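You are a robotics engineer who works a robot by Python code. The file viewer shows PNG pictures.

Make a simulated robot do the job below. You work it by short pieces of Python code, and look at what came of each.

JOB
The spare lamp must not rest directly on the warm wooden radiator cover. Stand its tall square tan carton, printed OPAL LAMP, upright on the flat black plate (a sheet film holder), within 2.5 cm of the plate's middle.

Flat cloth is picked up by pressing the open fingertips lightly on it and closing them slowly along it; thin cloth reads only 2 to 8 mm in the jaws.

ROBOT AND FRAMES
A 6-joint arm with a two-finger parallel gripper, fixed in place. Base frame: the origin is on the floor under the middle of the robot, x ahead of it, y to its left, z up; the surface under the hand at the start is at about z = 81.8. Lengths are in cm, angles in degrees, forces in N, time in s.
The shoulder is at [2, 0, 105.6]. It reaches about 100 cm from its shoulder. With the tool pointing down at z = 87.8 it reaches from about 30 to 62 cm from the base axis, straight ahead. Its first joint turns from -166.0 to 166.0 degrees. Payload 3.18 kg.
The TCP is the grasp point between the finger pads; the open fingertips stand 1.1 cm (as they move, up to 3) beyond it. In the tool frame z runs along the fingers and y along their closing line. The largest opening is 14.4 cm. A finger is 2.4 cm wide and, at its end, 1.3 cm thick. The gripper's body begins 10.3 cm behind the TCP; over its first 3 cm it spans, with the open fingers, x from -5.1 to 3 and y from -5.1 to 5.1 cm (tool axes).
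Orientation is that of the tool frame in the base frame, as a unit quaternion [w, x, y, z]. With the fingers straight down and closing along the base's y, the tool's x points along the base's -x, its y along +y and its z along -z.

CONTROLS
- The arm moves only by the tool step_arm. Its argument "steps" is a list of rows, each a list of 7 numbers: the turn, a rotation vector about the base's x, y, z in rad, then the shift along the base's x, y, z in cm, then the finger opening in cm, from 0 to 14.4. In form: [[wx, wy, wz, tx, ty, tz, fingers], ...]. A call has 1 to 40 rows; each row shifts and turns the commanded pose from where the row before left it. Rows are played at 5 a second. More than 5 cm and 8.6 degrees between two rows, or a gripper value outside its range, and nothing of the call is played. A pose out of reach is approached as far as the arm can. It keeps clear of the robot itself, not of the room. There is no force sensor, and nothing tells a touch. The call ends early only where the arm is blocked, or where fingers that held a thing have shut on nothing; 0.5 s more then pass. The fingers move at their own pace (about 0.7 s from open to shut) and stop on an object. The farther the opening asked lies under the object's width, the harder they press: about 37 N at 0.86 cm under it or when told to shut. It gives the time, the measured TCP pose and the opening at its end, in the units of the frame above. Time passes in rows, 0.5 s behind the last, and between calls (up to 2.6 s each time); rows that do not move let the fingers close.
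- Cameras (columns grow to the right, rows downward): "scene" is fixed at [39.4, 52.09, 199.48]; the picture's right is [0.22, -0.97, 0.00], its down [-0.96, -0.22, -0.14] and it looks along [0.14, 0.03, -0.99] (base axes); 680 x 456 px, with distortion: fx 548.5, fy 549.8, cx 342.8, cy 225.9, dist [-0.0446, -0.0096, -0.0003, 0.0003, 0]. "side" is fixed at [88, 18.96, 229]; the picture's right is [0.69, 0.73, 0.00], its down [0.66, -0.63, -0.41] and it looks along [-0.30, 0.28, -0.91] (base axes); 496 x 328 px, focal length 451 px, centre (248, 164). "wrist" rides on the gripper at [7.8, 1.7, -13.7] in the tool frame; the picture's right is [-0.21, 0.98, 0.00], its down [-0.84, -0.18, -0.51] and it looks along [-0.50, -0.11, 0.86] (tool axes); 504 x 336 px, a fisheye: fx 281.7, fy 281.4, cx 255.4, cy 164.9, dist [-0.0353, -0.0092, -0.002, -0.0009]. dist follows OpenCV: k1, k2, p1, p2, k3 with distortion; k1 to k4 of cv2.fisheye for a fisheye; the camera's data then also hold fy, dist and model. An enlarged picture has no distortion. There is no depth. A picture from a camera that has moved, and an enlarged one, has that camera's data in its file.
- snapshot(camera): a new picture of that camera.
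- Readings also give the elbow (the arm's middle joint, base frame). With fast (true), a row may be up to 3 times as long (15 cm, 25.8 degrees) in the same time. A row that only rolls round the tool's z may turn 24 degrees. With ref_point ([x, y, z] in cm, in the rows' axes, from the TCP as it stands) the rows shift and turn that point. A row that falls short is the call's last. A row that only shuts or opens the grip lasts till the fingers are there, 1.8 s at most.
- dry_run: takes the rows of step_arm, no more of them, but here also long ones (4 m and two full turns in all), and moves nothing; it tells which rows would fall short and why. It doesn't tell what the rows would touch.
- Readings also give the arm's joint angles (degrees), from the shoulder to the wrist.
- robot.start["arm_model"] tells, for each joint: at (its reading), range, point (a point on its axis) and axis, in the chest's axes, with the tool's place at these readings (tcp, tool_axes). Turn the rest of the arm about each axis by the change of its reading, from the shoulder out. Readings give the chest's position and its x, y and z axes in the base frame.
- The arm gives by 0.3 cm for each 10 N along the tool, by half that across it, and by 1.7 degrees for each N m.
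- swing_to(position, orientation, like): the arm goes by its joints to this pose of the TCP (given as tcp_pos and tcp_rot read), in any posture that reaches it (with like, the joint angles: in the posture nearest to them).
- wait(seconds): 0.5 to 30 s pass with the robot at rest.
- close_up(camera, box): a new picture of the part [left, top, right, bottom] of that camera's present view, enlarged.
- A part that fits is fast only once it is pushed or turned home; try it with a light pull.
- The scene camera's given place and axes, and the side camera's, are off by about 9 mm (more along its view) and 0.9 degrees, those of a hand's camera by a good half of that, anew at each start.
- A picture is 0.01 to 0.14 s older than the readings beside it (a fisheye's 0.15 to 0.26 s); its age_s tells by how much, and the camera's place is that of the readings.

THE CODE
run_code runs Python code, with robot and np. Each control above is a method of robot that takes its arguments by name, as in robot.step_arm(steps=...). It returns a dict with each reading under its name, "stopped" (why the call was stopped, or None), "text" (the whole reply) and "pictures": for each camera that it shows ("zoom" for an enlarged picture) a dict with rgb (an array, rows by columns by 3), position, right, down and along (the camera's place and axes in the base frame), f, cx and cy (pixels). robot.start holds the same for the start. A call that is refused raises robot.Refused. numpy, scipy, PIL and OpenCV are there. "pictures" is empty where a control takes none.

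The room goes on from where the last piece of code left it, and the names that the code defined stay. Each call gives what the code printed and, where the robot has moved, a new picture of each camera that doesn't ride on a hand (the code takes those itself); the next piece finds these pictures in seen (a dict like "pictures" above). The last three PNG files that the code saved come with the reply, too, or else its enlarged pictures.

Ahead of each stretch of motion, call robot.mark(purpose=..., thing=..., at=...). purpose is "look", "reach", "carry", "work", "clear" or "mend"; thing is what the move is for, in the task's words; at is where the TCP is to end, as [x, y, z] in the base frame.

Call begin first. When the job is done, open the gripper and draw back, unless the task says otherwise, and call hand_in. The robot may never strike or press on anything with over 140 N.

Request:
begin()

```text
The code runs in /workdir/runs/start0.
t: 0.0
tcp_pos: [30.48, 9.41, 95.73]
tcp_rot: [0.0, 0.001, 1.0, 0.0]
finger_gap: 14.36
joint angles: [-18.2, 1.2, 0.0, 137.1, 0.0, 41.5, 18.2]
elbow: [6.36, 1.44, 144.93]
chest position: [-0.03, 0.0, 105.6]
chest axes: [[1.0, 0.0, 0.0], [0.0, 1.0, 0.0], [0.0, 0.0, 1.0]]
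at 0 s; pictures: scene, side
```

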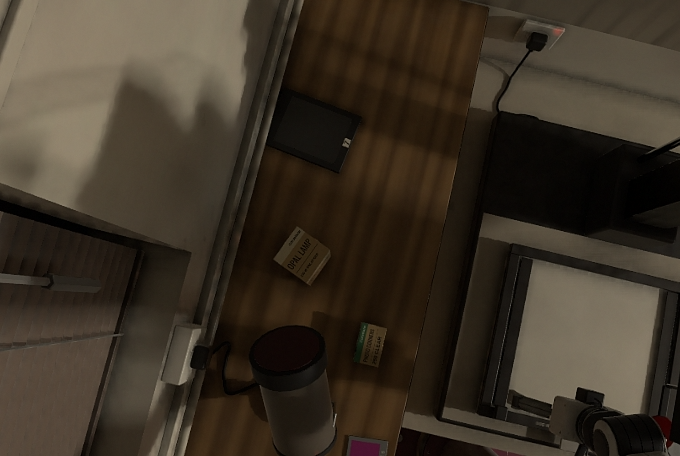

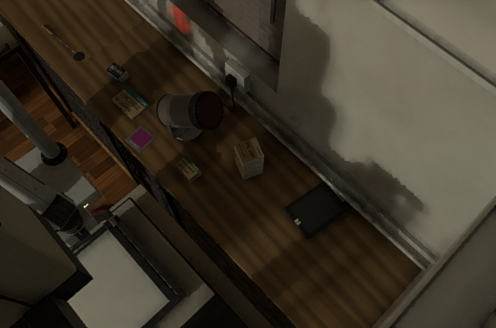

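```python
import cv2
from PIL import Image
s=robot.start
for k,v in s.items():
    if k!='pictures': print(k,v)
for c,p in s['pictures'].items():
    print(c,{k:(v if k!='rgb' else v.shape) for k,v in p.items()})
def save(p,name,g=0.6):
    im=(255*(p['rgb']/255.)**g).astype(np.uint8)
    Image.fromarray(im).save(name)
z1=robot.close_up(camera='scene',box=[250,200,370,300])['pictures']['zoom']
z2=robot.close_up(camera='side',box=[205,125,295,195])['pictures']['zoom']
w=robot.snapshot(camera='wrist')['pictures']['wrist']
for p in (z1,z2,w): print({k:(v if k!='rgb' else v.shape) for k,v in p.items()})
save(z1,'z1.png');save(z2,'z2.png');save(w,'w.png')
```

```text
stopped None
text t: 0.0
tcp_pos: [30.48, 9.41, 95.73]
tcp_rot: [0.0, 0.001, 1.0, 0.0]
finger_gap: 14.36
joint angles: [-18.2, 1.2, 0.0, 137.1, 0.0, 41.5, 18.2]
elbow: [6.36, 1.44, 144.93]
chest position: [-0.03, 0.0, 105.6]
chest axes: [[1.0, 0.0, 0.0], [0.0, 1.0, 0.0], [0.0, 0.0, 1.0]]
t 0.0
tcp_pos [30.48, 9.41, 95.73]
tcp_rot [0.0, 0.001, 1.0, 0.0]
finger_gap 14.36
joint angles [-18.2, 1.2, 0.0, 137.1, 0.0, 41.5, 18.2]
elbow [6.36, 1.44, 144.93]
chest position [-0.03, 0.0, 105.6]
chest axes [[1.0, 0.0, 0.0], [0.0, 1.0, 0.0], [0.0, 0.0, 1.0]]
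arm_model {'at': [-18.2, 1.22, 0.0, 137.14, -0.01, 41.5, 18.21], 'range': [[-164.0, 164.0], [-84.0, 118.0], [0.0, 0.0], [2.0, 147.0], [-164.0, 164.0], [-115.0, 55.0], [-172.0, 172.0]], 'point': [[2.0, 0.0, -16.84], [2.0, 0.0, 0.0], [2.24, 0.08, 11.8], [6.43, 1.46, 39.26], [15.95, 4.59, 33.75], [30.39, 9.34, 16.65], [30.41, 9.34, 9.65]], 'axis': [[0.0, 0.0, -1.0], [-0.3124, 0.95, 0.0], [0.0, 0.0, 0.0], [-0.3124, 0.95, 0.0], [0.6312, 0.2076, -0.7473], [-0.3125, 0.9499, -0.0001], [0.0023, 0.0007, -1.0]], 'slides': [False, False, False, False, False, False, False], 'tcp': [30.45, 9.35, -9.95], 'tool_axes': [[-1.0, 0.0001, -0.0023], [0.0001, 1.0, 0.0007], [0.0023, 0.0007, -1.0]]}
scene {'position': array([ 39.4 ,  52.09, 199.48]), 'right': array([ 0.2248, -0.9744,  0.    ]), 'down': array([-0.9643, -0.2224, -0.144 ]), 'along': array([ 0.1403,  0.0324, -0.9896]), 'f': 548.5, 'cx': 342.8, 'cy': 225.9, 'fy': 549.8, 'dist': array([-0.0446, -0.0096, -0.0003,  0.0003,  0.    ]), 'model': 'radial', 'age_s': 0.03, 'rgb': (456, 680, 3)}
wrist {'position': array([ 22.69,  10.93, 109.48]), 'right': array([0.208 , 0.9782, 0.0012]), 'down': array([ 0.8425, -0.1797,  0.5078]), 'along': array([ 0.4969, -0.1046, -0.8615]), 'f': 281.7, 'cx': 255.4, 'cy': 164.9, 'fy': 281.4, 'dist': array([-0.0353, -0.0092, -0.002 , -0.0009]), 'model': 'fisheye', 'age_s': 0.167, 'rgb': (336, 504, 3)}
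side {'position': array([ 88.  ,  18.96, 229.  ]), 'right': array([0.6875, 0.7262, 0.    ]), 'down': array([ 0.6622, -0.6268, -0.4106]), 'along': array([-0.2982,  0.2823, -0.9118]), 'f': 450.6, 'cx': 248.0, 'cy': 164.0, 'age_s': 0.038, 'rgb': (328, 496, 3)}
{'position': array([ 39.4 ,  52.09, 199.48]), 'right': array([ 0.2248, -0.9744,  0.    ]), 'down': array([-0.9643, -0.2224, -0.144 ]), 'along': array([ 0.1403,  0.0324, -0.9896]), 'f': 2499.7, 'cx': 489.8, 'cy': 117.6, 'age_s': 0.03, 'rgb': (455, 680, 3)}
{'position': array([ 88.  ,  18.96, 229.  ]), 'right': array([0.6875, 0.7262, 0.    ]), 'down': array([ 0.6622, -0.6268, -0.4106]), 'along': array([-0.2982,  0.2823, -0.9118]), 'f': 2111.3, 'cx': 238.6, 'cy': 182.7, 'age_s': 0.038, 'rgb': (328, 496, 3)}
{'position': array([ 22.69,  10.93, 109.48]), 'right': array([0.208 , 0.9782, 0.0012]), 'down': array([ 0.8425, -0.1797,  0.5078]), 'along': array([ 0.4969, -0.1046, -0.8615]), 'f': 281.7, 'cx': 255.4, 'cy': 164.9, 'fy': 281.4, 'dist': array([-0.0353, -0.0092, -0.002 , -0.0009]), 'model': 'fisheye', 'age_s': 0.167, 'rgb': (336, 504, 3)}
at 0 s; pictures: z1.png, z2.png, w.png
```

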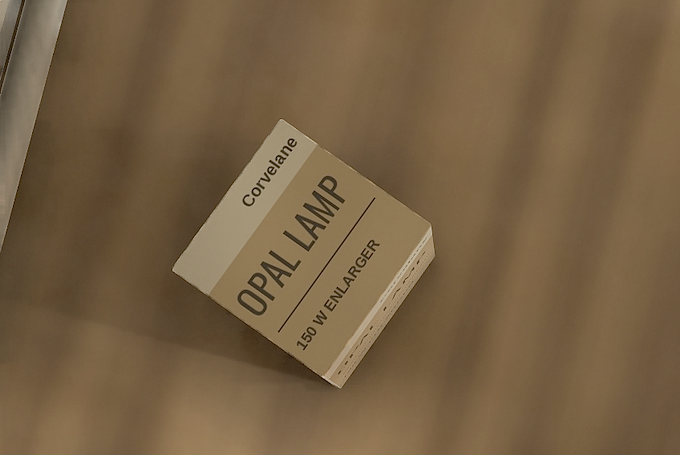

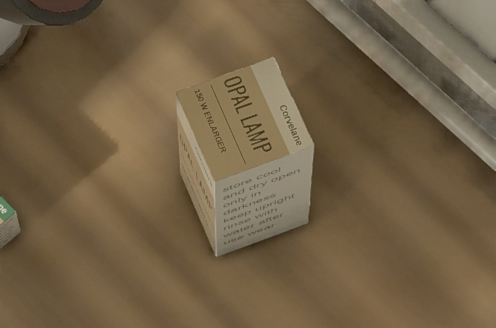

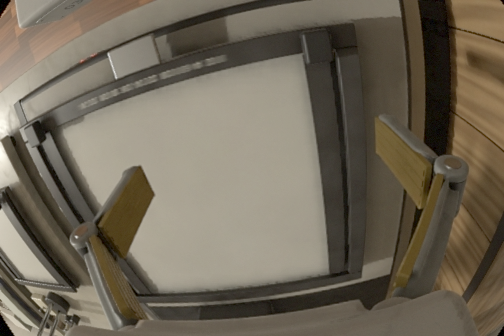

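```python
z3=robot.close_up(camera='scene',box=[240,80,390,180])['pictures']['zoom']
z4=robot.close_up(camera='side',box=[270,175,370,245])['pictures']['zoom']
save(z3,'z3.png');save(z4,'z4.png')
a=s['pictures']['scene']['rgb'];b=s['pictures']['side']['rgb']
a=cv2.resize(a,None,fx=1.6,fy=1.6,interpolation=cv2.INTER_CUBIC);b=cv2.resize(b,(a.shape[1],int(328*a.shape[1]/496)),interpolation=cv2.INTER_CUBIC)
save({'rgb':np.vstack([a,b])},'both.png',0.5)
for p in (z3,z4): print({k:(v if k!='rgb' else v.shape) for k,v in p.items()})
```

```text
{'position': array([ 39.4 ,  52.09, 199.48]), 'right': array([ 0.2248, -0.9744,  0.    ]), 'down': array([-0.9643, -0.2224, -0.144 ]), 'along': array([ 0.1403,  0.0324, -0.9896]), 'f': 2475.4, 'cx': 466.2, 'cy': 661.1, 'age_s': 0.03, 'rgb': (455, 680, 3)}
{'position': array([ 88.  ,  18.96, 229.  ]), 'right': array([0.6875, 0.7262, 0.    ]), 'down': array([ 0.6622, -0.6268, -0.4106]), 'along': array([-0.2982,  0.2823, -0.9118]), 'f': 2111.3, 'cx': -89.4, 'cy': -51.5, 'age_s': 0.038, 'rgb': (328, 496, 3)}
at 0 s; pictures: z3.png, z4.png, both.png
```

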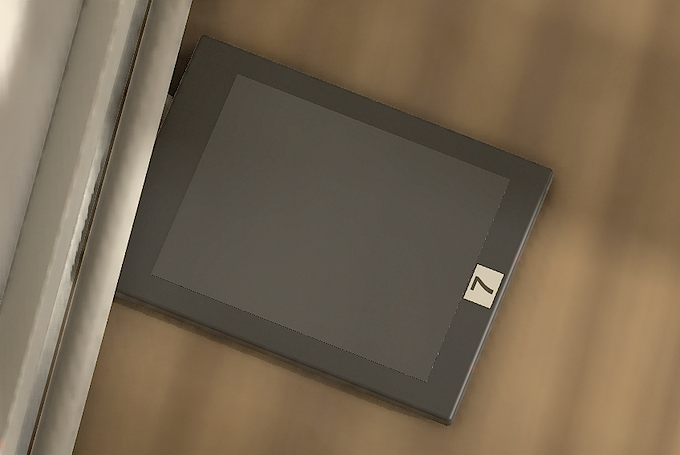

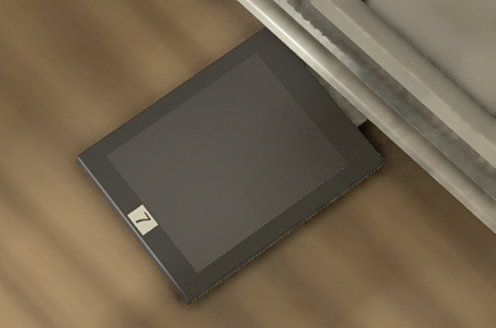

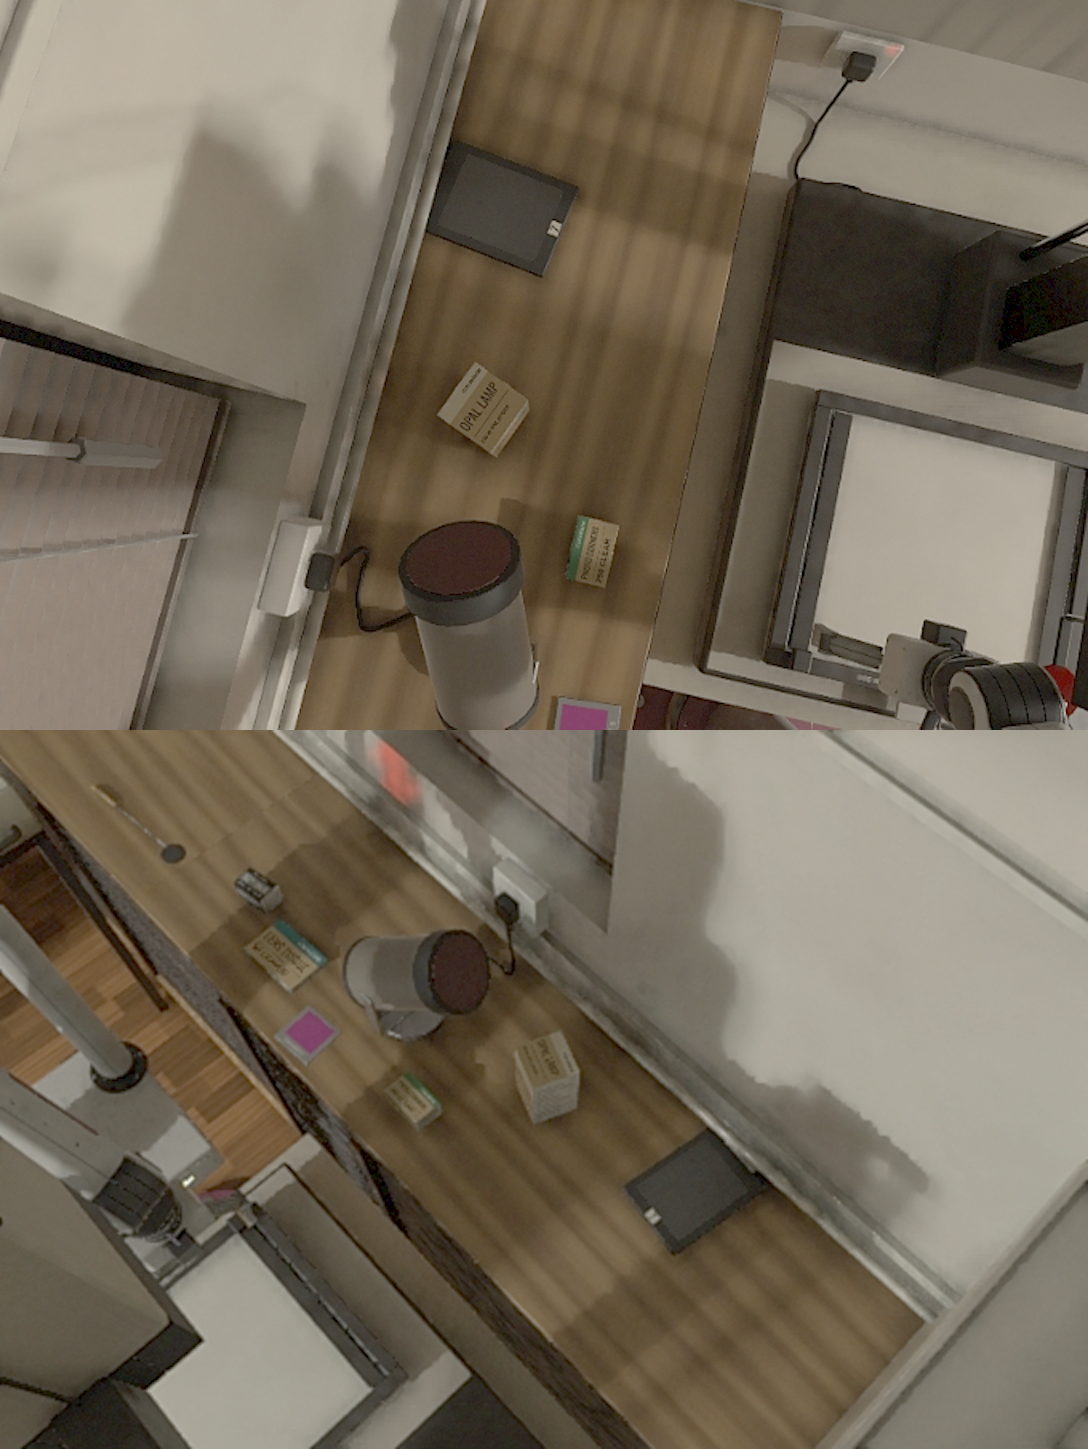

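```python
def ray(p,u,v):
    fy=p.get('fy',p['f'])
    K=np.array([[p['f'],0,p['cx']],[0,fy,p['cy']],[0,0,1.]])
    pt=np.array([[[u,v]]],float)
    if p.get('model')=='fisheye': x,y=cv2.fisheye.undistortPoints(pt,K,np.array(p['dist']))[0,0]
    elif 'dist' in p: x,y=cv2.undistortPoints(pt,K,np.array(p['dist']))[0,0]
    else: x,y=(u-p['cx'])/p['f'],(v-p['cy'])/fy
    d=x*np.array(p['right'])+y*np.array(p['down'])+np.array(p['along'])
    return np.array(p['position'],float),d/np.linalg.norm(d)
def tri(*rs):
    A=np.zeros((3,3));b=np.zeros(3)
    for o,d in rs:
        M=np.eye(3)-np.outer(d,d);A+=M;b+=M@o
    P=np.linalg.solve(A,b)
    return P.round(2),[round(float(np.linalg.norm(np.cross(P-o,d))),2) for o,d in rs]
def onz(r,z):
    o,d=r;return (o+d*(z-o[2])/d[2]).round(2)
def proj(p,P):
    P=np.atleast_2d(P)-p['position']
    X=np.stack([P@p['right'],P@p['down'],P@p['along']],1)
    fy=p.get('fy',p['f']);K=np.array([[p['f'],0,p['cx']],[0,fy,p['cy']],[0,0,1.]])
    if p.get('model')=='fisheye': return cv2.fisheye.projectPoints(X[None],np.zeros(3),np.zeros(3),K,np.array(p['dist']))[0][0]
    return cv2.projectPoints(X,np.zeros(3),np.zeros(3),K,np.array(p.get('dist',np.zeros(5)),float))[0][:,0]
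print('carton top')
for a,b in [((282,119),(314,145)),((172,270),(274,57)),((321,377),(176,92)),((431,225),(215,182))]:
    print(tri(ray(z1,*a),ray(z2,*b)))
print('bottom',tri(ray(z1,435,256),ray(z2,217,256)),tri(ray(z1,340,389),ray(z2,181,171)))
print('plate inner')
for a,b in [((238,74),(348,164)),((509,180),(197,272)),((427,382),(107,157)),((152,274),(256,53))]:
    print(tri(ray(z3,*a),ray(z4,*b)))
print('plate outer')
for a,b in [((204,36),(383,158)),((553,170),(188,300)),((450,421),(77,158))]:
    print(tri(ray(z3,*a),ray(z4,*b)))
S=s['pictures']['scene'];D=s['pictures']['side']
k=1088/496
def both(a,b): return tri(ray(S,a[0]/1.6,a[1]/1.6),ray(D,b[0]/k,(b[1]-730)/k))
print('safelight face',both((461,558),(460,972)))
print('small box',both((592,550),(414,1098)))
print('plug',both((318,572),(507,907)))
print('easel corner',both((818,392),(403,1378)))
print('tcp',proj(S,s['tcp_pos']),proj(D,s['tcp_pos']))
z5=robot.close_up(camera='scene',box=[480,300,680,456])['pictures']['zoom']
z6=robot.close_up(camera='side',box=[0,140,240,328])['pictures']['zoom']
z7=robot.close_up(camera='scene',box=[430,80,680,300])['pictures']['zoom']
save(z5,'z5.png',.5);save(z6,'z6.png',.5);save(z7,'z7.png',.45)
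```

```text
carton top
(array([ 50.24,  61.99, 108.61]), [0.56, 0.56])
(array([ 43.94,  64.58, 108.44]), [0.59, 0.59])
(array([ 41.37,  58.4 , 108.09]), [0.61, 0.61])
(array([ 47.7 ,  55.81, 108.18]), [0.55, 0.55])
bottom (array([47.64, 55.91, 95.64]), [0.57, 0.57]) (array([41.36, 58.43, 95.85]), [0.61, 0.61])
plate inner
(array([76.09, 70.15, 98.05]), [0.56, 0.56])
(array([74.27, 57.85, 97.56]), [0.53, 0.53])
(array([64.89, 59.27, 97.34]), [0.54, 0.54])
(array([66.7 , 71.59, 97.9 ]), [0.59, 0.59])
plate outer
(array([77.38, 71.98, 98.24]), [0.51, 0.51])
(array([75.14, 56.12, 97.54]), [0.53, 0.53])
(array([63.53, 57.93, 96.95]), [0.57, 0.57])
safelight face (array([ 31.04,  58.21, 115.59]), [0.53, 0.53])
small box (array([33.56, 45.33, 98.17]), [0.53, 0.53])
plug (array([ 26.18,  71.4 , 112.59]), [0.83, 0.83])
easel corner (array([59.64, 19.01, 82.56]), [0.79, 0.79])
tcp [[557.16296971 405.14178674]] [[ 93.96851165 238.95035628]]
at 0 s; pictures: z5.png, z6.png, z7.png
```

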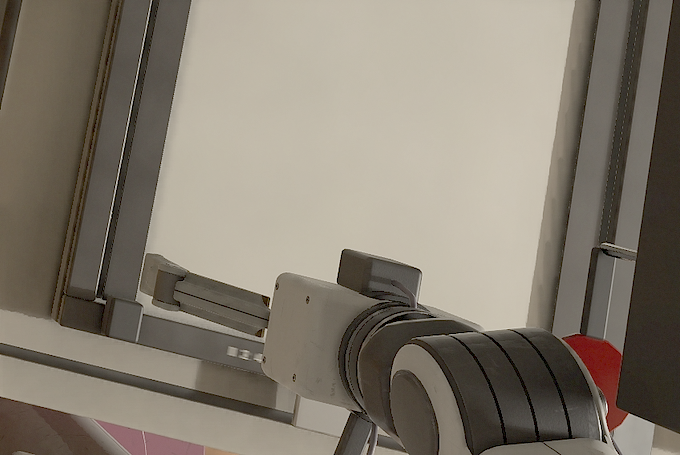

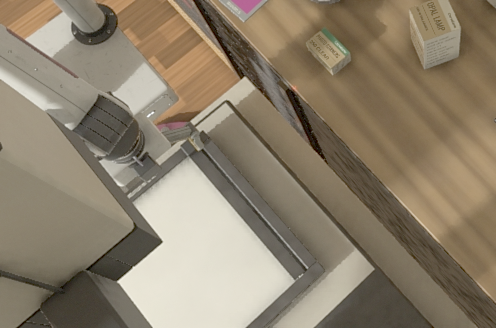

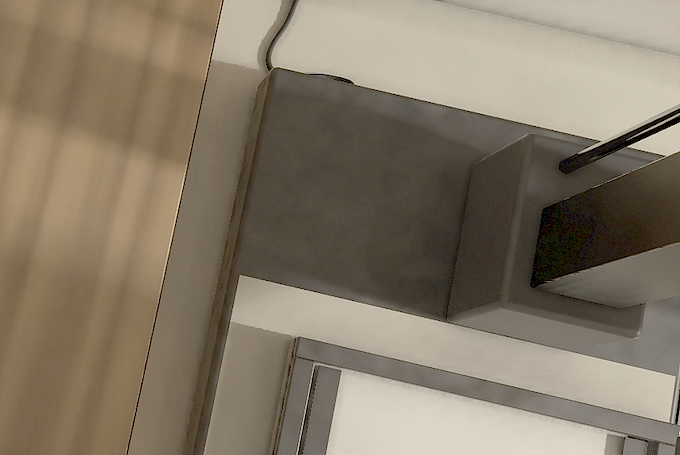

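```python
z8=robot.close_up(camera='scene',box=[150,290,400,456])['pictures']['zoom']
z9=robot.close_up(camera='side',box=[140,50,290,190])['pictures']['zoom']
z10=robot.close_up(camera='side',box=[280,170,400,250])['pictures']['zoom']
def saveb(p,name,g=.5,k=2):
    save({'rgb':cv2.resize(p['rgb'],None,fx=k,fy=k,interpolation=cv2.INTER_CUBIC)},name,g)
saveb(z8,'z8.png',.5,1.5);saveb(z9,'z9.png');saveb(z10,'z10.png')
for p in (z8,z9,z10): print(p['rgb'].shape)
```

```text
(455, 680, 3)
(328, 496, 3)
(328, 496, 3)
at 0 s; pictures: z8.png, z9.png, z10.png
```

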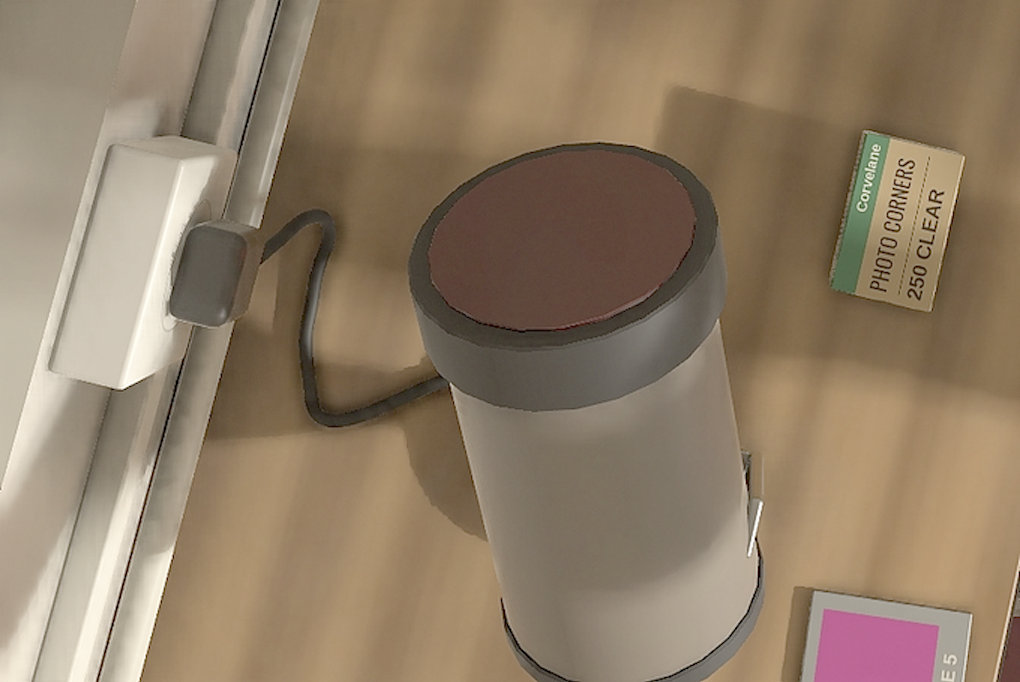

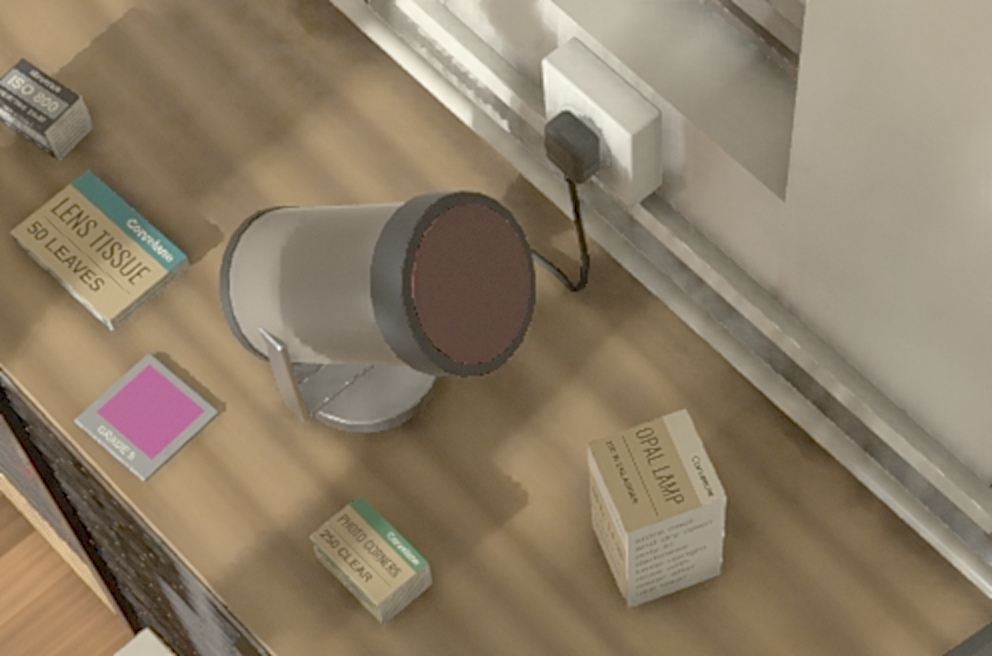

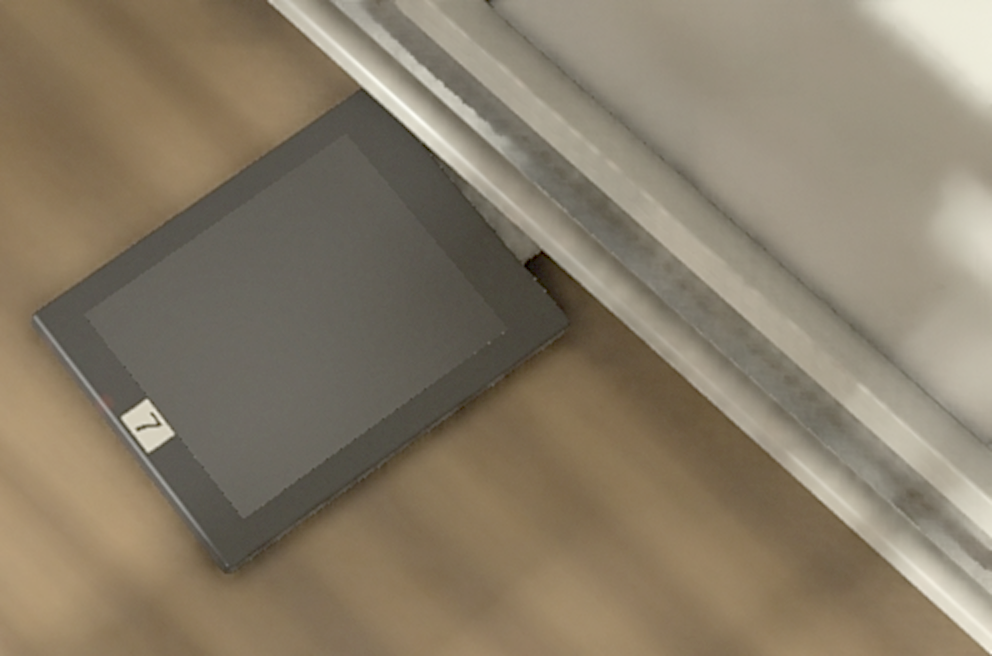

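```python
from scipy.spatial.transform import Rotation as R, Slerp
from scipy.optimize import least_squares
def plane(p,a,b):
    o,d1=ray(p,*a);_,d2=ray(p,*b);n=np.cross(d1,d2);n/=np.linalg.norm(n);return n,n@o
def line_at(pl1,pl2,x):
    return np.linalg.solve(np.array([pl1[0],pl2[0],[1,0,0]]),[pl1[1],pl2[1],x]).round(2)
p1=plane(z3,(192,0),(74,455));p2=plane(z10,(134,0),(495,327.5))
print('pipe edge',[line_at(p1,p2,x) for x in (45,60,70,80)])
p1=plane(S,(782/1.6,12/1.6),(637/1.6,728/1.6));p2=plane(z6,(213,0),(496,305))
print('cover front',[line_at(p1,p2,x) for x in (20,45,60,70,80)])
print('filter',tri(ray(z8,813/1.5,591/1.5),ray(z9,218/2,412/2)),tri(ray(z8,972/1.5,613/1.5),ray(z9,143/2,479/2)))
print('smallbox',tri(ray(z8,864/1.5,130/1.5),ray(z9,431/2,564/2)),tri(ray(z8,965/1.5,152/1.5),ray(z9,379/2,606/2)))
print('socket',tri(ray(z8,110/1.5,146/1.5),ray(z9,660/2,111/2)),tri(ray(z8,182/1.5,159/1.5),ray(z9,633/2,136/2)))
print('safelight',tri(ray(z8,563/1.5,241/1.5),ray(z9,471/2,283/2)))
# easel with wrist
zw=robot.close_up(camera='wrist',box=[270,0,400,90])['pictures']['zoom']
zs=robot.close_up(camera='scene',box=[465,375,555,435])['pictures']['zoom']
zd=robot.close_up(camera='side',box=[80,195,160,250])['pictures']['zoom']
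saveb(zw,'a.png',.6);saveb(zs,'b.png',.5,1.5);saveb(zd,'c.png')
```

```text
pipe edge [array([45.  , 74.02, 95.08]), array([60.  , 73.96, 95.32]), array([70.  , 73.93, 95.48]), array([80.  , 73.9 , 95.63])]
cover front [array([20.  , 36.02, 94.07]), array([45.  , 36.  , 93.56]), array([60.  , 35.99, 93.26]), array([70.  , 35.98, 93.06]), array([80.  , 35.97, 92.86])]
filter (array([16.14, 45.15, 94.49]), [0.64, 0.64]) (array([16.87, 37.92, 94.77]), [0.66, 0.66])
smallbox (array([37.01, 47.61, 98.31]), [0.57, 0.57]) (array([37.08, 43.  , 98.67]), [0.56, 0.56])
socket (array([ 30.66,  74.97, 117.38]), [0.7, 0.7]) (array([ 30.8 ,  72.38, 117.26]), [0.63, 0.63])
safelight (array([ 30.86,  58.35, 115.19]), [0.55, 0.55])
at 0 s; pictures: a.png, b.png, c.png
```

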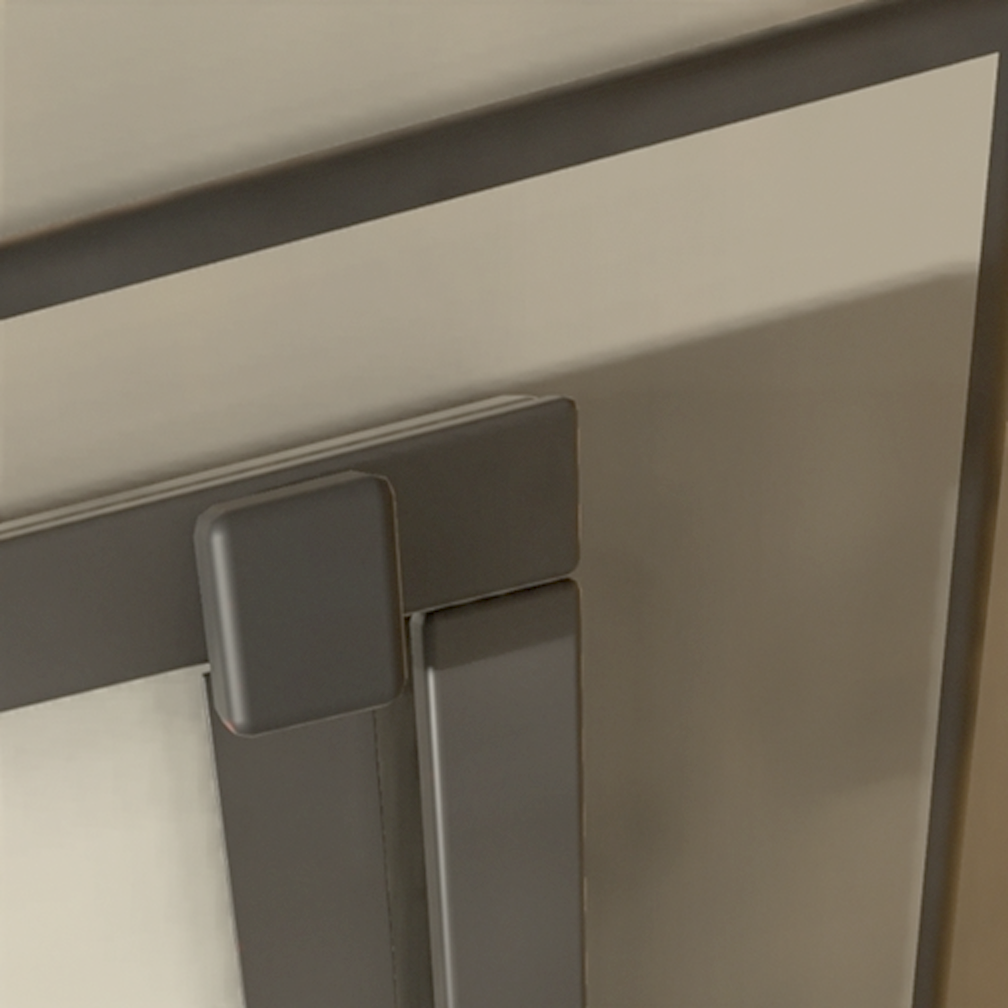

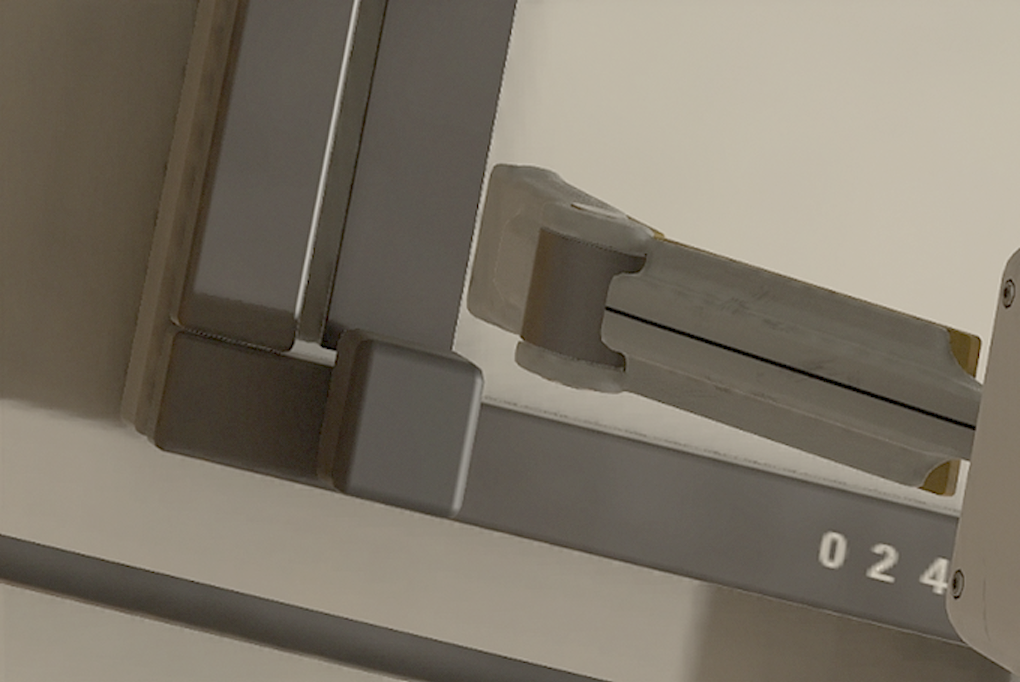

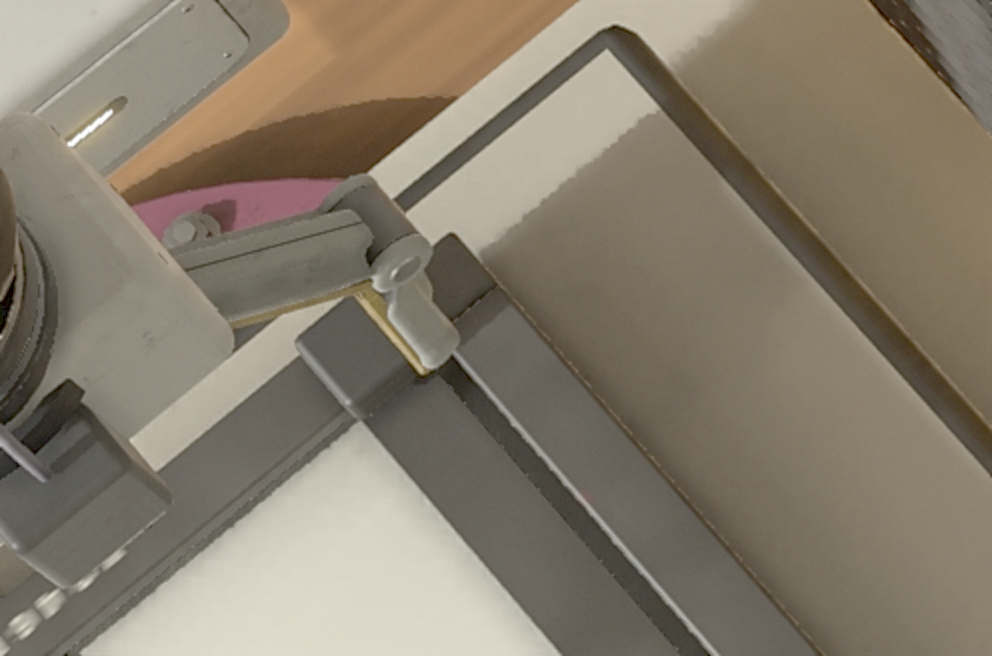

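```python
print(zw['rgb'].shape)
def adj(p,c):
    q=dict(p);Rm=R.from_rotvec(c[3:]).as_matrix()
    q['position']=np.array(p['position'])+c[:3]
    for k_ in('right','down','along'): q[k_]=Rm@np.array(p[k_])
    return q
def adjw(p,c):
    B=np.stack([p['right'],p['down'],p['along']],1)
    return adj(p,np.r_[B@c[:3],B@c[3:]])
def rect(cx,cy,z,yaw,a,b,sa,sb):
    u=np.array([np.cos(yaw),np.sin(yaw),0]);v=np.array([-u[1],u[0],0])
    return np.array([cx,cy,z])+u*a/2*sa+v*b/2*sb
# params: 18 cams, carton(cx,cy,yaw,w,ztop), zc, plate(cx,cy,z,yaw,ai,bi,ao,bo), free
free=[[(0,z8,813/1.5,591/1.5),(1,z9,109,206)],[(0,z8,972/1.5,613/1.5),(1,z9,71.5,239.5)],
[(0,z8,864/1.5,130/1.5),(1,z9,215.5,282)],[(0,z8,965/1.5,152/1.5),(1,z9,189.5,303)],
[(0,z8,110/1.5,146/1.5),(1,z9,330,55.5)],
[(0,zs,163/1.5,449/1.5),(1,zd,452/2,233/2),(2,zw,575/2,398/2)],
[(0,zs,183/1.5,327/1.5),(1,zd,497/2,285/2),(2,zw,577/2,575/2)],
[(0,zs,458/1.5,516/1.5),(1,zd,297/2,340/2),(2,zw,208/2,515/2)],
]
cobs=[((1,-1,1),0,z1,282,119),((1,-1,1),1,z2,314,145),((1,1,1),0,z1,172,270),((1,1,1),1,z2,274,57),((-1,1,1),0,z1,321,377),((-1,1,1),1,z2,176,92),((-1,-1,1),0,z1,431,225),((-1,-1,1),1,z2,215,182),
((-1,-1,0),0,z1,435,256),((-1,-1,0),1,z2,217,256),((-1,1,0),0,z1,340,389),((-1,1,0),1,z2,181,171),((1,-1,0),1,z2,308,222)]
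pobs=[((1,-1,0),0,z3,238,74),((1,-1,0),1,z4,348,164),((-1,-1,0),0,z3,509,180),((-1,-1,0),1,z4,197,272),((-1,1,0),0,z3,427,382),((-1,1,0),1,z4,107,157),((1,1,0),0,z3,152,274),((1,1,0),1,z4,256,53),
((1,-1,1),0,z3,204,36),((1,-1,1),1,z4,383,158),((-1,-1,1),0,z3,553,170),((-1,-1,1),1,z4,188,300),((-1,1,1),0,z3,450,421),((-1,1,1),1,z4,77,158)]
known=[(np.array([30.48+1.2,9.41+7.18,95.73-1.1]),1,zd,423/2,376/2,0.25),(np.array([30.48,9.41+8.4,95.73-1.0]),0,zs,481/1.5,240/1.5,0.25)]
def res(x):
    cams=x[:18].reshape(3,6);r=[]
    for i,(sp,sr) in enumerate([(.6,.55),(.6,.55),(.33,.3)]):
        r+=list(cams[i,:3]/np.array([sp,sp,sp*1.5]))+list(np.degrees(cams[i,3:])/sr)
    def e(P,i,p,u,v,sig=None):
        q=adjw(p,cams[i]) if i==2 else adj(p,cams[i])
        o,d=ray(q,u,v)
        return list(np.cross(P-o,d)/(sig or 0.06))
    cx,cy,yaw,w_,zt,zc=x[18:24]
    for (sa,sb,t),i,p,u,v in cobs: r+=e(rect(cx,cy,zt if t else zc,yaw,w_,w_,sa,sb),i,p,u,v)
    px,py,pz,pyaw,ai,bi,ao,bo=x[24:32]
    for (sa,sb,t),i,p,u,v in pobs: r+=e(rect(px,py,pz,pyaw,ao if t else ai,bo if t else bi,sa,sb),i,p,u,v,0.15 if t else None)
    F=x[32:].reshape(-1,3)
    for P,ob in zip(F,free):
        for o in ob: r+=e(P,*o,0.1)
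    r+=[(F[0,2]-zc-0.3)/0.3,(F[1,2]-zc-0.3)/0.3]
    for P,i,p,u,v,sg in known: r+=e(P,i,p,u,v,sg)
    return np.array(r)
def solve():
    x0=np.r_[np.zeros(18),45.8,60.2,np.radians(67.7),6.75,108.3,95.8,70.5,64.7,97.7,np.radians(81.5),12.4,9.5,16,11.8,np.concatenate([tri(*[ray(p,u,v) for i,p,u,v in ob])[0] for ob in free])]
    o=least_squares(res,x0);x=o.x;sd=np.sqrt(np.diag(np.linalg.inv(o.jac.T@o.jac)))
    np.set_printoptions(suppress=True,precision=2,linewidth=160)
    print('cost',o.cost,len(o.fun))
    c=x[:18].reshape(3,6).copy();c[:,3:]=np.degrees(c[:,3:]);print(c)
    print('carton',x[18:24],np.degrees(x[20]),sd[18:24]);print('plate',x[24:32],np.degrees(x[27]),sd[24:32]);print(x[32:].reshape(-1,3))
    return x
X=solve()
C=X[:18].reshape(3,6)
p1=plane(adj(z3,C[0]),(192,0),(74,455));p2=plane(adj(z10,C[1]),(134,0),(495,327.5))
print('pipe edge',[line_at(p1,p2,x) for x in (45,60,70,80)])
p1=plane(adj(S,C[0]),(782/1.6,12/1.6),(637/1.6,728/1.6));p2=plane(adj(z6,C[1]),(213,0),(496,305))
print('cover front',[line_at(p1,p2,x) for x in (20,45,80)])
print('safelight',tri(ray(adj(z8,C[0]),563/1.5,241/1.5),ray(adj(z9,C[1]),471/2,283/2)))
for uv,z in [((600,143),111.5),((720,230),114),((690,175),112.5),((725,290),112),((765,580),103),((500,160),112),((410,270),115)]:
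    print(onz(ray(adj(z8,C[0]),uv[0]/1.5,uv[1]/1.5),z))
```

```text
(504, 504, 3)
cost 12.458336840493107 164
[[ 0.25  0.13 -0.49 -0.45 -0.    0.3 ]
 [ 0.17  0.24  0.09 -0.04 -0.17 -0.33]
 [ 0.09  0.04  0.21 -0.03 -0.    0.02]]
carton [ 46.28  60.13   1.19   6.75 108.17  95.83] 67.9508629205452 [0.3  0.27 0.01 0.05 0.47 0.52]
plate [70.99 64.75 96.96  1.42 12.61  9.54 16.12 11.74] 81.58354739217422 [0.36 0.37 0.56 0.01 0.09 0.07 0.16 0.15]
[[ 17.29  44.95  96.05]
 [ 17.95  37.83  96.21]
 [ 37.63  47.46  98.87]
 [ 37.72  42.88  99.34]
 [ 31.1   74.96 116.98]
 [ 24.66  19.45  84.89]
 [ 26.8   19.47  84.9 ]
 [ 24.88  14.46  86.32]]
pipe edge [array([ 45.  ,  72.08, 100.72]), array([ 60.  ,  72.25, 100.25]), array([70.  , 72.36, 99.93]), array([80.  , 72.48, 99.62])]
cover front [array([20.  , 36.  , 98.61]), array([45.  , 35.96, 97.18]), array([80.  , 35.9 , 95.18])]
safelight (array([ 31.48,  58.21, 115.51]), [0.04, 0.04])
[ 35.03  57.97 111.5 ]
[ 33.06  52.62 114.  ]
[ 34.7   54.24 112.5 ]
[ 30.76  51.92 112.  ]
[ 18.76  47.51 103.  ]
[ 33.53  61.55 112.  ]
[ 29.09  63.48 115.  ]
at 0 s; pictures: none, as the robot has not moved
```

```python
am=s['arm_model'];CH=np.array(s['chest position'])
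def fk(q,full=False):
    T=np.eye(4);pts=[]
    for i in range(7):
        ax=np.array(am['axis'][i]);p=np.array(am['point'][i])
        pts.append(T[:3,:3]@p+T[:3,3]+CH)
        if np.linalg.norm(ax)<.5: continue
        Rm=R.from_rotvec(ax/np.linalg.norm(ax)*np.radians(q[i]-am['at'][i])).as_matrix()
        M=np.eye(4);M[:3,:3]=Rm;M[:3,3]=p-Rm@p;T=T@M
    P=T[:3,:3]@np.array(am['tcp'])+T[:3,3]+CH;Ro=R.from_matrix(T[:3,:3]@np.array(am['tool_axes']).T)
    return (P,Ro,np.array(pts)) if full else (P,Ro)
def ik(P,Ro,q0):
    def f(q):
        p,r=fk(q);return np.r_[p-P,30*(r*Ro.inv()).as_rotvec(),1e-4*(q-q0)]
    o=least_squares(f,q0);return o.x,np.linalg.norm(o.fun[:6])
def tool(head,pitch):
    h,t=np.radians([head,pitch])
    z=np.array([np.cos(h)*np.cos(t),np.sin(h)*np.cos(t),-np.sin(t)]);y=np.array([np.sin(h),-np.cos(h),0])
    return R.from_matrix(np.stack([np.cross(y,z),y,z],1))
def quat(r): w_,x,y,z=r['tcp_rot'];return R.from_quat([x,y,z,w_])
def handpts(g):
    L=[]
    for sy in(-1,1):
        for sx in(-1.3,1.3):
            for y,z in[(g/2,2.5),(g/2+1.3,2.5),(g/2+1.8,0),(g/2+2.6,-3),(g/2+2.4,-4.5),(g/4+3.6,-7),(5.1,-10.3)]: L.append((sx,sy*y,z))
        for x in(-5.1,3):
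            for z in(-10.3,-13.3,-17):L.append((x,sy*5.1,z))
        for x in (5.5,10.3):
            for z in (-12,-17): L.append((x,1.7+sy*2.5,z))
    return np.array(L)
def d_cyl(P):
    f=np.array([31.5,58.2,115.5]);n=np.array([.72,.25,.64]);n/=np.linalg.norm(n)
    a=(P-f)@n;r=np.linalg.norm(P-f-np.outer(a,n),axis=1)
    return np.hypot(np.maximum(np.maximum(a,-a-18),0),np.maximum(r-5.7,0)).min()
def d_box(P,lo,hi): return np.linalg.norm(np.maximum(np.maximum(np.array(lo)-P,P-np.array(hi)),0),axis=1).min()
def check(path,q):
    for P,Ro,g in path:
        q2,e=ik(P,Ro,q);H=Ro.apply(handpts(g))+P
        Hc=R.from_euler('z',-68,degrees=True).apply(H-[46.3,60.1,0])
        print(P.round(1),q2.round(0),'e%.2f'%e,'wr',fk(q2,1)[2][5].round(0),'lamp%.1f cover%.1f box%.1f cart%.1f wall%.1f'%(d_cyl(H),d_box(H,(-50,35.5,0),(110,80,96)),d_box(H,(30.5,42.5,96),(38,47.8,99.3)),d_box(Hc,(-3.4,-3.4,96),(3.4,3.4,108.2)),72.3-H[:,1].max()))
        q=q2
    return q
def rows(path,P,Ro):
    out=[]
    for p,r,g in path:
        out.append([*map(float,(r*Ro.inv()).as_rotvec()),*map(float,p-P),float(g)]);P,Ro=p,r
    a=np.array(out);print('max step',np.linalg.norm(a[:,3:6],axis=1).max().round(2),np.degrees(np.linalg.norm(a[:,:3],axis=1)).max().round(2),len(out))
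    return out
def bez(pts,t):
    pts=[np.array(p,float) for p in pts]
    while len(pts)>1: pts=[a*(1-t)+b*t for a,b in zip(pts,pts[1:])]
    return pts[0]
def ease(n,a=.25,b=.3):
    t=(np.arange(n)+.5)/n;v=np.minimum(1,np.minimum(t/a,(1-t)/b));return np.cumsum(v)/v.sum()
P0=np.array(s['tcp_pos']);R0=quat(s);q0=np.array(s['joint angles'])
Rg=tool(68,20);G=np.array([46.28,60.13,104.0]);u=np.array([np.cos(np.radians(68)),np.sin(np.radians(68)),0])
PRE=G-9*u+[0,0,1.5]
sl=Slerp([0,1],R.concatenate([R0,Rg]));print(np.degrees((Rg*R0.inv()).magnitude()))
path1=[(bez([P0,[32,22,101],PRE-12*u+[1.5,0,4],PRE],t),sl(min(1,t)),14.4+(10.4-14.4)*min(1,t*2)) for t in ease(24)]
q=check(path1,q0)
check([(G,Rg,10.4),(G+[12,2,4],tool(60,20),6.7),(np.array([71,64.75,108]),tool(53,20),6.7),(np.array([71,64.75,105.2]),tool(53,20),9)],q)
r1=rows(path1,P0,R0)
print(robot.dry_run(steps=r1)['text'])
for z in (130,140,150,160,170): print(z,onz(ray(z6,162,243),z),onz(ray(z6,135,225),z),onz(ray(z6,0,80),z),onz(ray(z5,618,408),z),onz(ray(z5,675,0),z),onz(ray(z5,590,380),z))
```

```text
125.38796379619077
[30.5  9.6 95.8] [-18.   1.  -0. 137.   1.  42.  18.] e0.00 wr [ 31.   9. 122.] lamp30.7 cover16.4 box23.2 cart39.8 wall52.9
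[30.6 10.1 96. ] [-18.   2.   0. 136.   2.  43.  19.] e0.00 wr [ 31.  10. 123.] lamp30.3 cover16.0 box22.7 cart39.3 wall52.5
[30.7 11.1 96.4] [-18.   2.  -0. 135.   5.  44.  19.] e0.00 wr [ 32.  10. 123.] lamp29.6 cover15.4 box21.9 cart38.4 wall51.7
[30.9 12.4 97. ] [-18.   3.  -0. 133.   8.  46.  20.] e0.00 wr [ 32.  10. 123.] lamp28.8 cover14.5 box20.9 cart37.3 wall50.6
[31.3 14.2 97.7] [-18.   4.   0. 131.  13.  48.  21.] e0.00 wr [ 33.  10. 124.] lamp27.9 cover12.9 box19.7 cart35.8 wall49.3
[31.8 16.4 98.7] [-18.   5.   0. 128.  18.  51.  23.] e0.00 wr [ 35.  11. 124.] lamp26.9 cover11.0 box17.9 cart34.0 wall47.7
[32.4 18.9 99.7] [-18.   6.   0. 126.  24.  52.  25.] e0.00 wr [ 36.  11. 125.] lamp25.6 cover9.3 box15.7 cart32.0 wall45.5
[ 33.1  21.4 100.7] [-19.   7.   0. 124.  29.  54.  28.] e0.00 wr [ 37.  12. 125.] lamp24.0 cover8.0 box13.6 cart29.6 wall43.3
[ 33.9  24.  101.7] [-19.   8.   0. 122.  35.  54.  31.] e0.00 wr [ 37.  12. 125.] lamp22.6 cover7.4 box11.6 cart27.0 wall41.1
[ 34.7  26.7 102.6] [-20.   9.   0. 121.  40.  54.  34.] e0.00 wr [ 38.  13. 125.] lamp21.2 cover7.1 box10.0 cart24.6 wall39.0
[ 35.5  29.3 103.5] [-21.  10.   0. 119.  46.  54.  37.] e0.00 wr [ 39.  14. 125.] lamp19.8 cover7.0 box8.8 cart22.1 wall36.9
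[ 36.4  31.9 104.3] [-22.  11.   0. 119.  53.  52.  39.] e0.00 wr [ 39.  15. 125.] lamp18.6 cover6.6 box8.0 cart19.6 wall34.8
[ 37.3  34.5 105. ] [-23.  13.   0. 118.  60.  51.  41.] e0.00 wr [ 39.  16. 124.] lamp17.0 cover5.1 box7.8 cart17.1 wall32.7
[ 38.2  37.1 105.6] [-25.  14.   0. 118.  67.  48.  42.] e0.00 wr [ 39.  17. 123.] lamp14.3 cover5.1 box5.8 cart14.8 wall30.6
[ 39.   39.7 106.1] [-27.  15.   0. 119.  75.  46.  42.] e0.00 wr [ 38.  19. 122.] lamp11.8 cover5.8 box3.8 cart12.6 wall28.7
[ 39.9  42.1 106.4] [-29.  16.   0. 119.  85.  43.  41.] e0.00 wr [ 38.  20. 121.] lamp9.5 cover6.4 box3.1 cart10.5 wall26.9
[ 40.7  44.5 106.5] [-32.  18.   0. 119.  96.  41.  39.] e0.00 wr [ 37.  22. 120.] lamp7.7 cover6.9 box3.6 cart8.7 wall24.8
[ 41.3  46.6 106.5] [-34.  19.   0. 120. 107.  40.  35.] e0.00 wr [ 36.  23. 119.] lamp6.4 cover7.2 box4.1 cart7.1 wall22.1
[ 41.9  48.2 106.3] [-37.  21.   0. 120. 116.  39.  32.] e0.00 wr [ 36.  25. 118.] lamp5.6 cover7.4 box5.3 cart5.8 wall19.9
[ 42.3  49.6 106.1] [-39.  22.   0. 120. 125.  39.  29.] e0.00 wr [ 35.  26. 117.] lamp4.8 cover7.5 box6.0 cart4.8 wall18.3
[ 42.6  50.6 105.9] [-40.  23.   0. 120. 132.  39.  26.] e0.00 wr [ 34.  27. 116.] lamp4.2 cover7.5 box5.6 cart4.1 wall17.0
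[ 42.8  51.2 105.7] [-41.  24.   0. 120. 136.  39.  25.] e0.00 wr [ 34.  28. 115.] lamp3.8 cover7.5 box5.2 cart3.6 wall16.2
[ 42.9  51.7 105.5] [-42.  25.   0. 120. 139.  40.  24.] e0.00 wr [ 34.  28. 115.] lamp3.7 cover7.4 box5.0 cart3.4 wall15.7
[ 42.9  51.8 105.5] [-42.  25.   0. 120. 140.  40.  23.] e0.00 wr [ 34.  29. 115.] lamp3.6 cover7.4 box4.9 cart3.3 wall15.5
[ 46.3  60.1 104. ] [-47.  35.   0. 103. 141.  33.  26.] e0.00 wr [ 37.  37. 113.] lamp3.8 cover5.9 box4.6 cart1.8 wall7.1
[ 58.3  62.1 108. ] [-43.  42.   0.  81. 126.  20.  47.] e0.00 wr [ 46.  40. 117.] lamp11.9 cover9.9 box12.1 cart0.6 wall5.4
[ 71.   64.8 108. ] [-40.  62.   0.  41.  59.  15. 117.] e0.00 wr [ 56.  45. 117.] lamp21.2 cover9.9 box21.5 cart8.3 wall2.5
[ 71.   64.8 105.2] [-40.  63.   0.  43.  72.  13. 104.] e0.00 wr [ 56.  45. 114.] lamp21.7 cover7.1 box20.4 cart8.2 wall1.8
max step 2.91 7.21 24
every row is in reach
130 [ 52.41   6.49 130.  ] [ 48.27   5.33 130.  ] [ 19.51   3.25 130.  ] [ 32.21   8.75 130.  ] [ 50.12   8.69 130.  ] [ 33.09  10.09 130.  ]
140 [ 56.01   7.75 140.  ] [ 52.28   6.71 140.  ] [ 26.43   4.84 140.  ] [ 33.25  14.99 140.  ] [ 48.58  14.93 140.  ] [ 34.    16.14 140.  ]
150 [ 59.6    9.01 150.  ] [ 56.29   8.08 150.  ] [ 33.35   6.43 150.  ] [ 34.28  21.23 150.  ] [ 47.04  21.18 150.  ] [ 34.91  22.18 150.  ]
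160 [ 63.2   10.27 160.  ] [ 60.31   9.46 160.  ] [ 40.27   8.01 160.  ] [ 35.32  27.46 160.  ] [ 45.49  27.43 160.  ] [ 35.81  28.23 160.  ]
170 [ 66.79  11.53 170.  ] [ 64.32  10.84 170.  ] [ 47.18   9.6  170.  ] [ 36.35  33.7  170.  ] [ 43.95  33.67 170.  ] [ 36.72  34.27 170.  ]
at 0 s; pictures: scene, side
```

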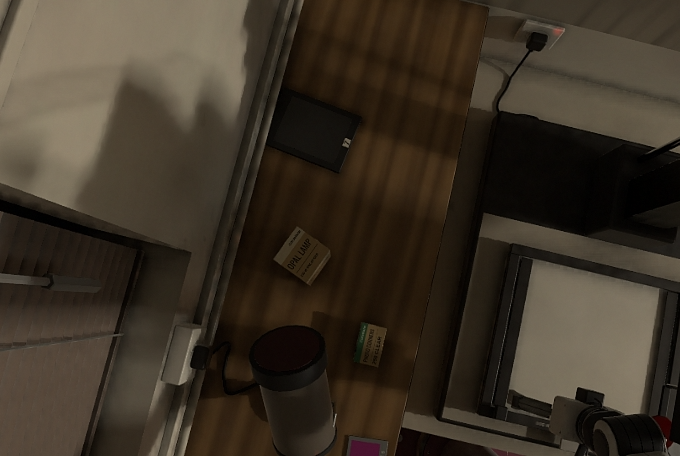

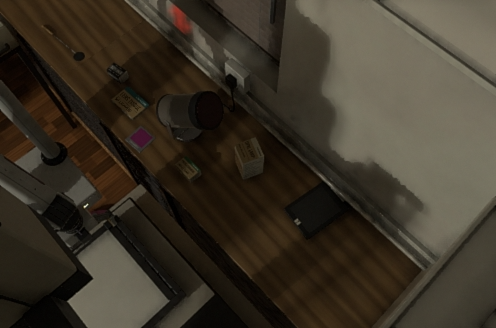

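```python
PRE=G-9*u+[0.3,-0.1,2.0]
W0=P0-R0.apply([0,0,26.6]);W1=PRE-Rg.apply([0,0,26.6])
path1=[]
for t in ease(24):
    Ro=sl(min(1,t));W=bez([W0,[30.5,17,123],[36,22,124],W1],t)
    path1.append((W+Ro.apply([0,0,26.6]),Ro,14.4+(10.2-14.4)*min(1,t*2)))
q=check(path1,q0)
r1=rows(path1,P0,R0)
print(robot.dry_run(steps=r1)['text'])
```

```text
[30.4  9.7 95.7] [-18.   1.  -0. 137.   1.  42.  19.] e0.00 wr [ 30.  10. 122.] lamp30.6 cover16.3 box23.1 cart39.8 wall52.9
[30.1 10.4 95.8] [-19.   1.   0. 137.   2.  42.  19.] e0.00 wr [ 30.  10. 122.] lamp29.9 cover15.7 box22.4 cart39.2 wall52.2
[29.7 11.8 95.9] [-20.   2.  -0. 136.   5.  43.  21.] e0.00 wr [ 31.  10. 122.] lamp28.8 cover14.6 box21.3 cart38.2 wall51.0
[29.1 13.6 96. ] [-21.   2.  -0. 136.   9.  44.  22.] e0.00 wr [ 31.  11. 122.] lamp27.2 cover13.2 box19.7 cart36.9 wall49.5
[28.6 16.  96.3] [-23.   3.  -0. 135.  14.  44.  24.] e0.00 wr [ 31.  12. 123.] lamp25.4 cover11.1 box17.8 cart35.2 wall47.5
[28.1 18.9 96.8] [-24.   3.  -0. 134.  20.  45.  27.] e0.00 wr [ 31.  13. 123.] lamp23.3 cover8.4 box15.5 cart33.1 wall45.2
[27.9 22.1 97.5] [-26.   4.  -0. 133.  26.  45.  29.] e0.00 wr [ 31.  14. 123.] lamp21.2 cover5.7 box12.6 cart30.8 wall42.3
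[28.  25.2 98.3] [-28.   5.  -0. 131.  33.  45.  32.] e0.00 wr [ 32.  15. 123.] lamp18.9 cover3.6 box9.8 cart28.1 wall39.6
[28.3 28.2 99.1] [-29.   6.  -0. 130.  40.  45.  34.] e0.00 wr [ 32.  17. 123.] lamp16.9 cover2.9 box7.2 cart25.3 wall37.0
[ 28.9  31.2 100.1] [-30.   7.  -0. 128.  46.  45.  36.] e0.00 wr [ 32.  18. 123.] lamp15.1 cover3.1 box4.9 cart22.6 wall34.5
[ 29.7  34.1 101. ] [-31.   9.  -0. 127.  53.  44.  37.] e0.00 wr [ 33.  19. 122.] lamp13.6 cover3.1 box3.4 cart20.0 wall32.2
[ 30.7  36.8 102. ] [-32.  10.  -0. 126.  60.  43.  39.] e0.00 wr [ 33.  20. 122.] lamp12.4 cover1.7 box2.7 cart17.4 wall30.0
[ 31.9  39.3 102.9] [-33.  11.  -0. 125.  68.  42.  39.] e0.00 wr [ 33.  21. 122.] lamp10.8 cover2.3 box2.7 cart14.8 wall27.9
[ 33.2  41.7 103.8] [-34.  13.  -0. 123.  75.  41.  39.] e0.00 wr [ 34.  22. 121.] lamp8.5 cover3.4 box1.9 cart12.4 wall26.1
[ 34.7  43.8 104.6] [-35.  14.  -0. 122.  84.  40.  39.] e0.00 wr [ 34.  23. 121.] lamp6.6 cover4.4 box1.4 cart10.3 wall24.5
[ 36.2  45.8 105.3] [-36.  16.  -0. 122.  93.  38.  37.] e0.00 wr [ 34.  24. 120.] lamp5.2 cover5.3 box2.0 cart8.3 wall23.2
[ 37.8  47.5 105.8] [-37.  18.  -0. 121. 103.  38.  35.] e0.00 wr [ 34.  25. 119.] lamp4.4 cover6.2 box3.2 cart6.6 wall21.7
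[ 39.3  48.9 106.1] [-39.  19.  -0. 120. 112.  37.  33.] e0.00 wr [ 34.  26. 118.] lamp4.1 cover6.9 box4.9 cart5.3 wall19.8
[ 40.6  49.9 106.3] [-39.  21.  -0. 120. 120.  37.  30.] e0.00 wr [ 34.  27. 117.] lamp3.9 cover7.3 box5.9 cart4.4 wall18.3
[ 41.5  50.6 106.3] [-40.  22.  -0. 120. 127.  38.  28.] e0.00 wr [ 34.  27. 117.] lamp3.7 cover7.6 box6.2 cart3.9 wall17.2
[ 42.3  51.1 106.2] [-41.  23.  -0. 119. 132.  38.  27.] e0.00 wr [ 34.  28. 116.] lamp3.6 cover7.8 box5.8 cart3.5 wall16.5
[ 42.8  51.4 106.1] [-41.  24.  -0. 119. 136.  39.  25.] e0.00 wr [ 34.  28. 116.] lamp3.6 cover7.9 box5.6 cart3.4 wall16.0
[ 43.1  51.6 106. ] [-42.  24.  -0. 119. 138.  39.  25.] e0.00 wr [ 34.  28. 115.] lamp3.7 cover7.9 box5.5 cart3.3 wall15.7
[ 43.2  51.7 106. ] [-42.  24.  -0. 119. 139.  39.  25.] e0.00 wr [ 34.  29. 115.] lamp3.7 cover7.9 box5.4 cart3.1 wall15.6
max step 3.24 7.21 24
every row is in reach
at 0 s; pictures: scene, side
```

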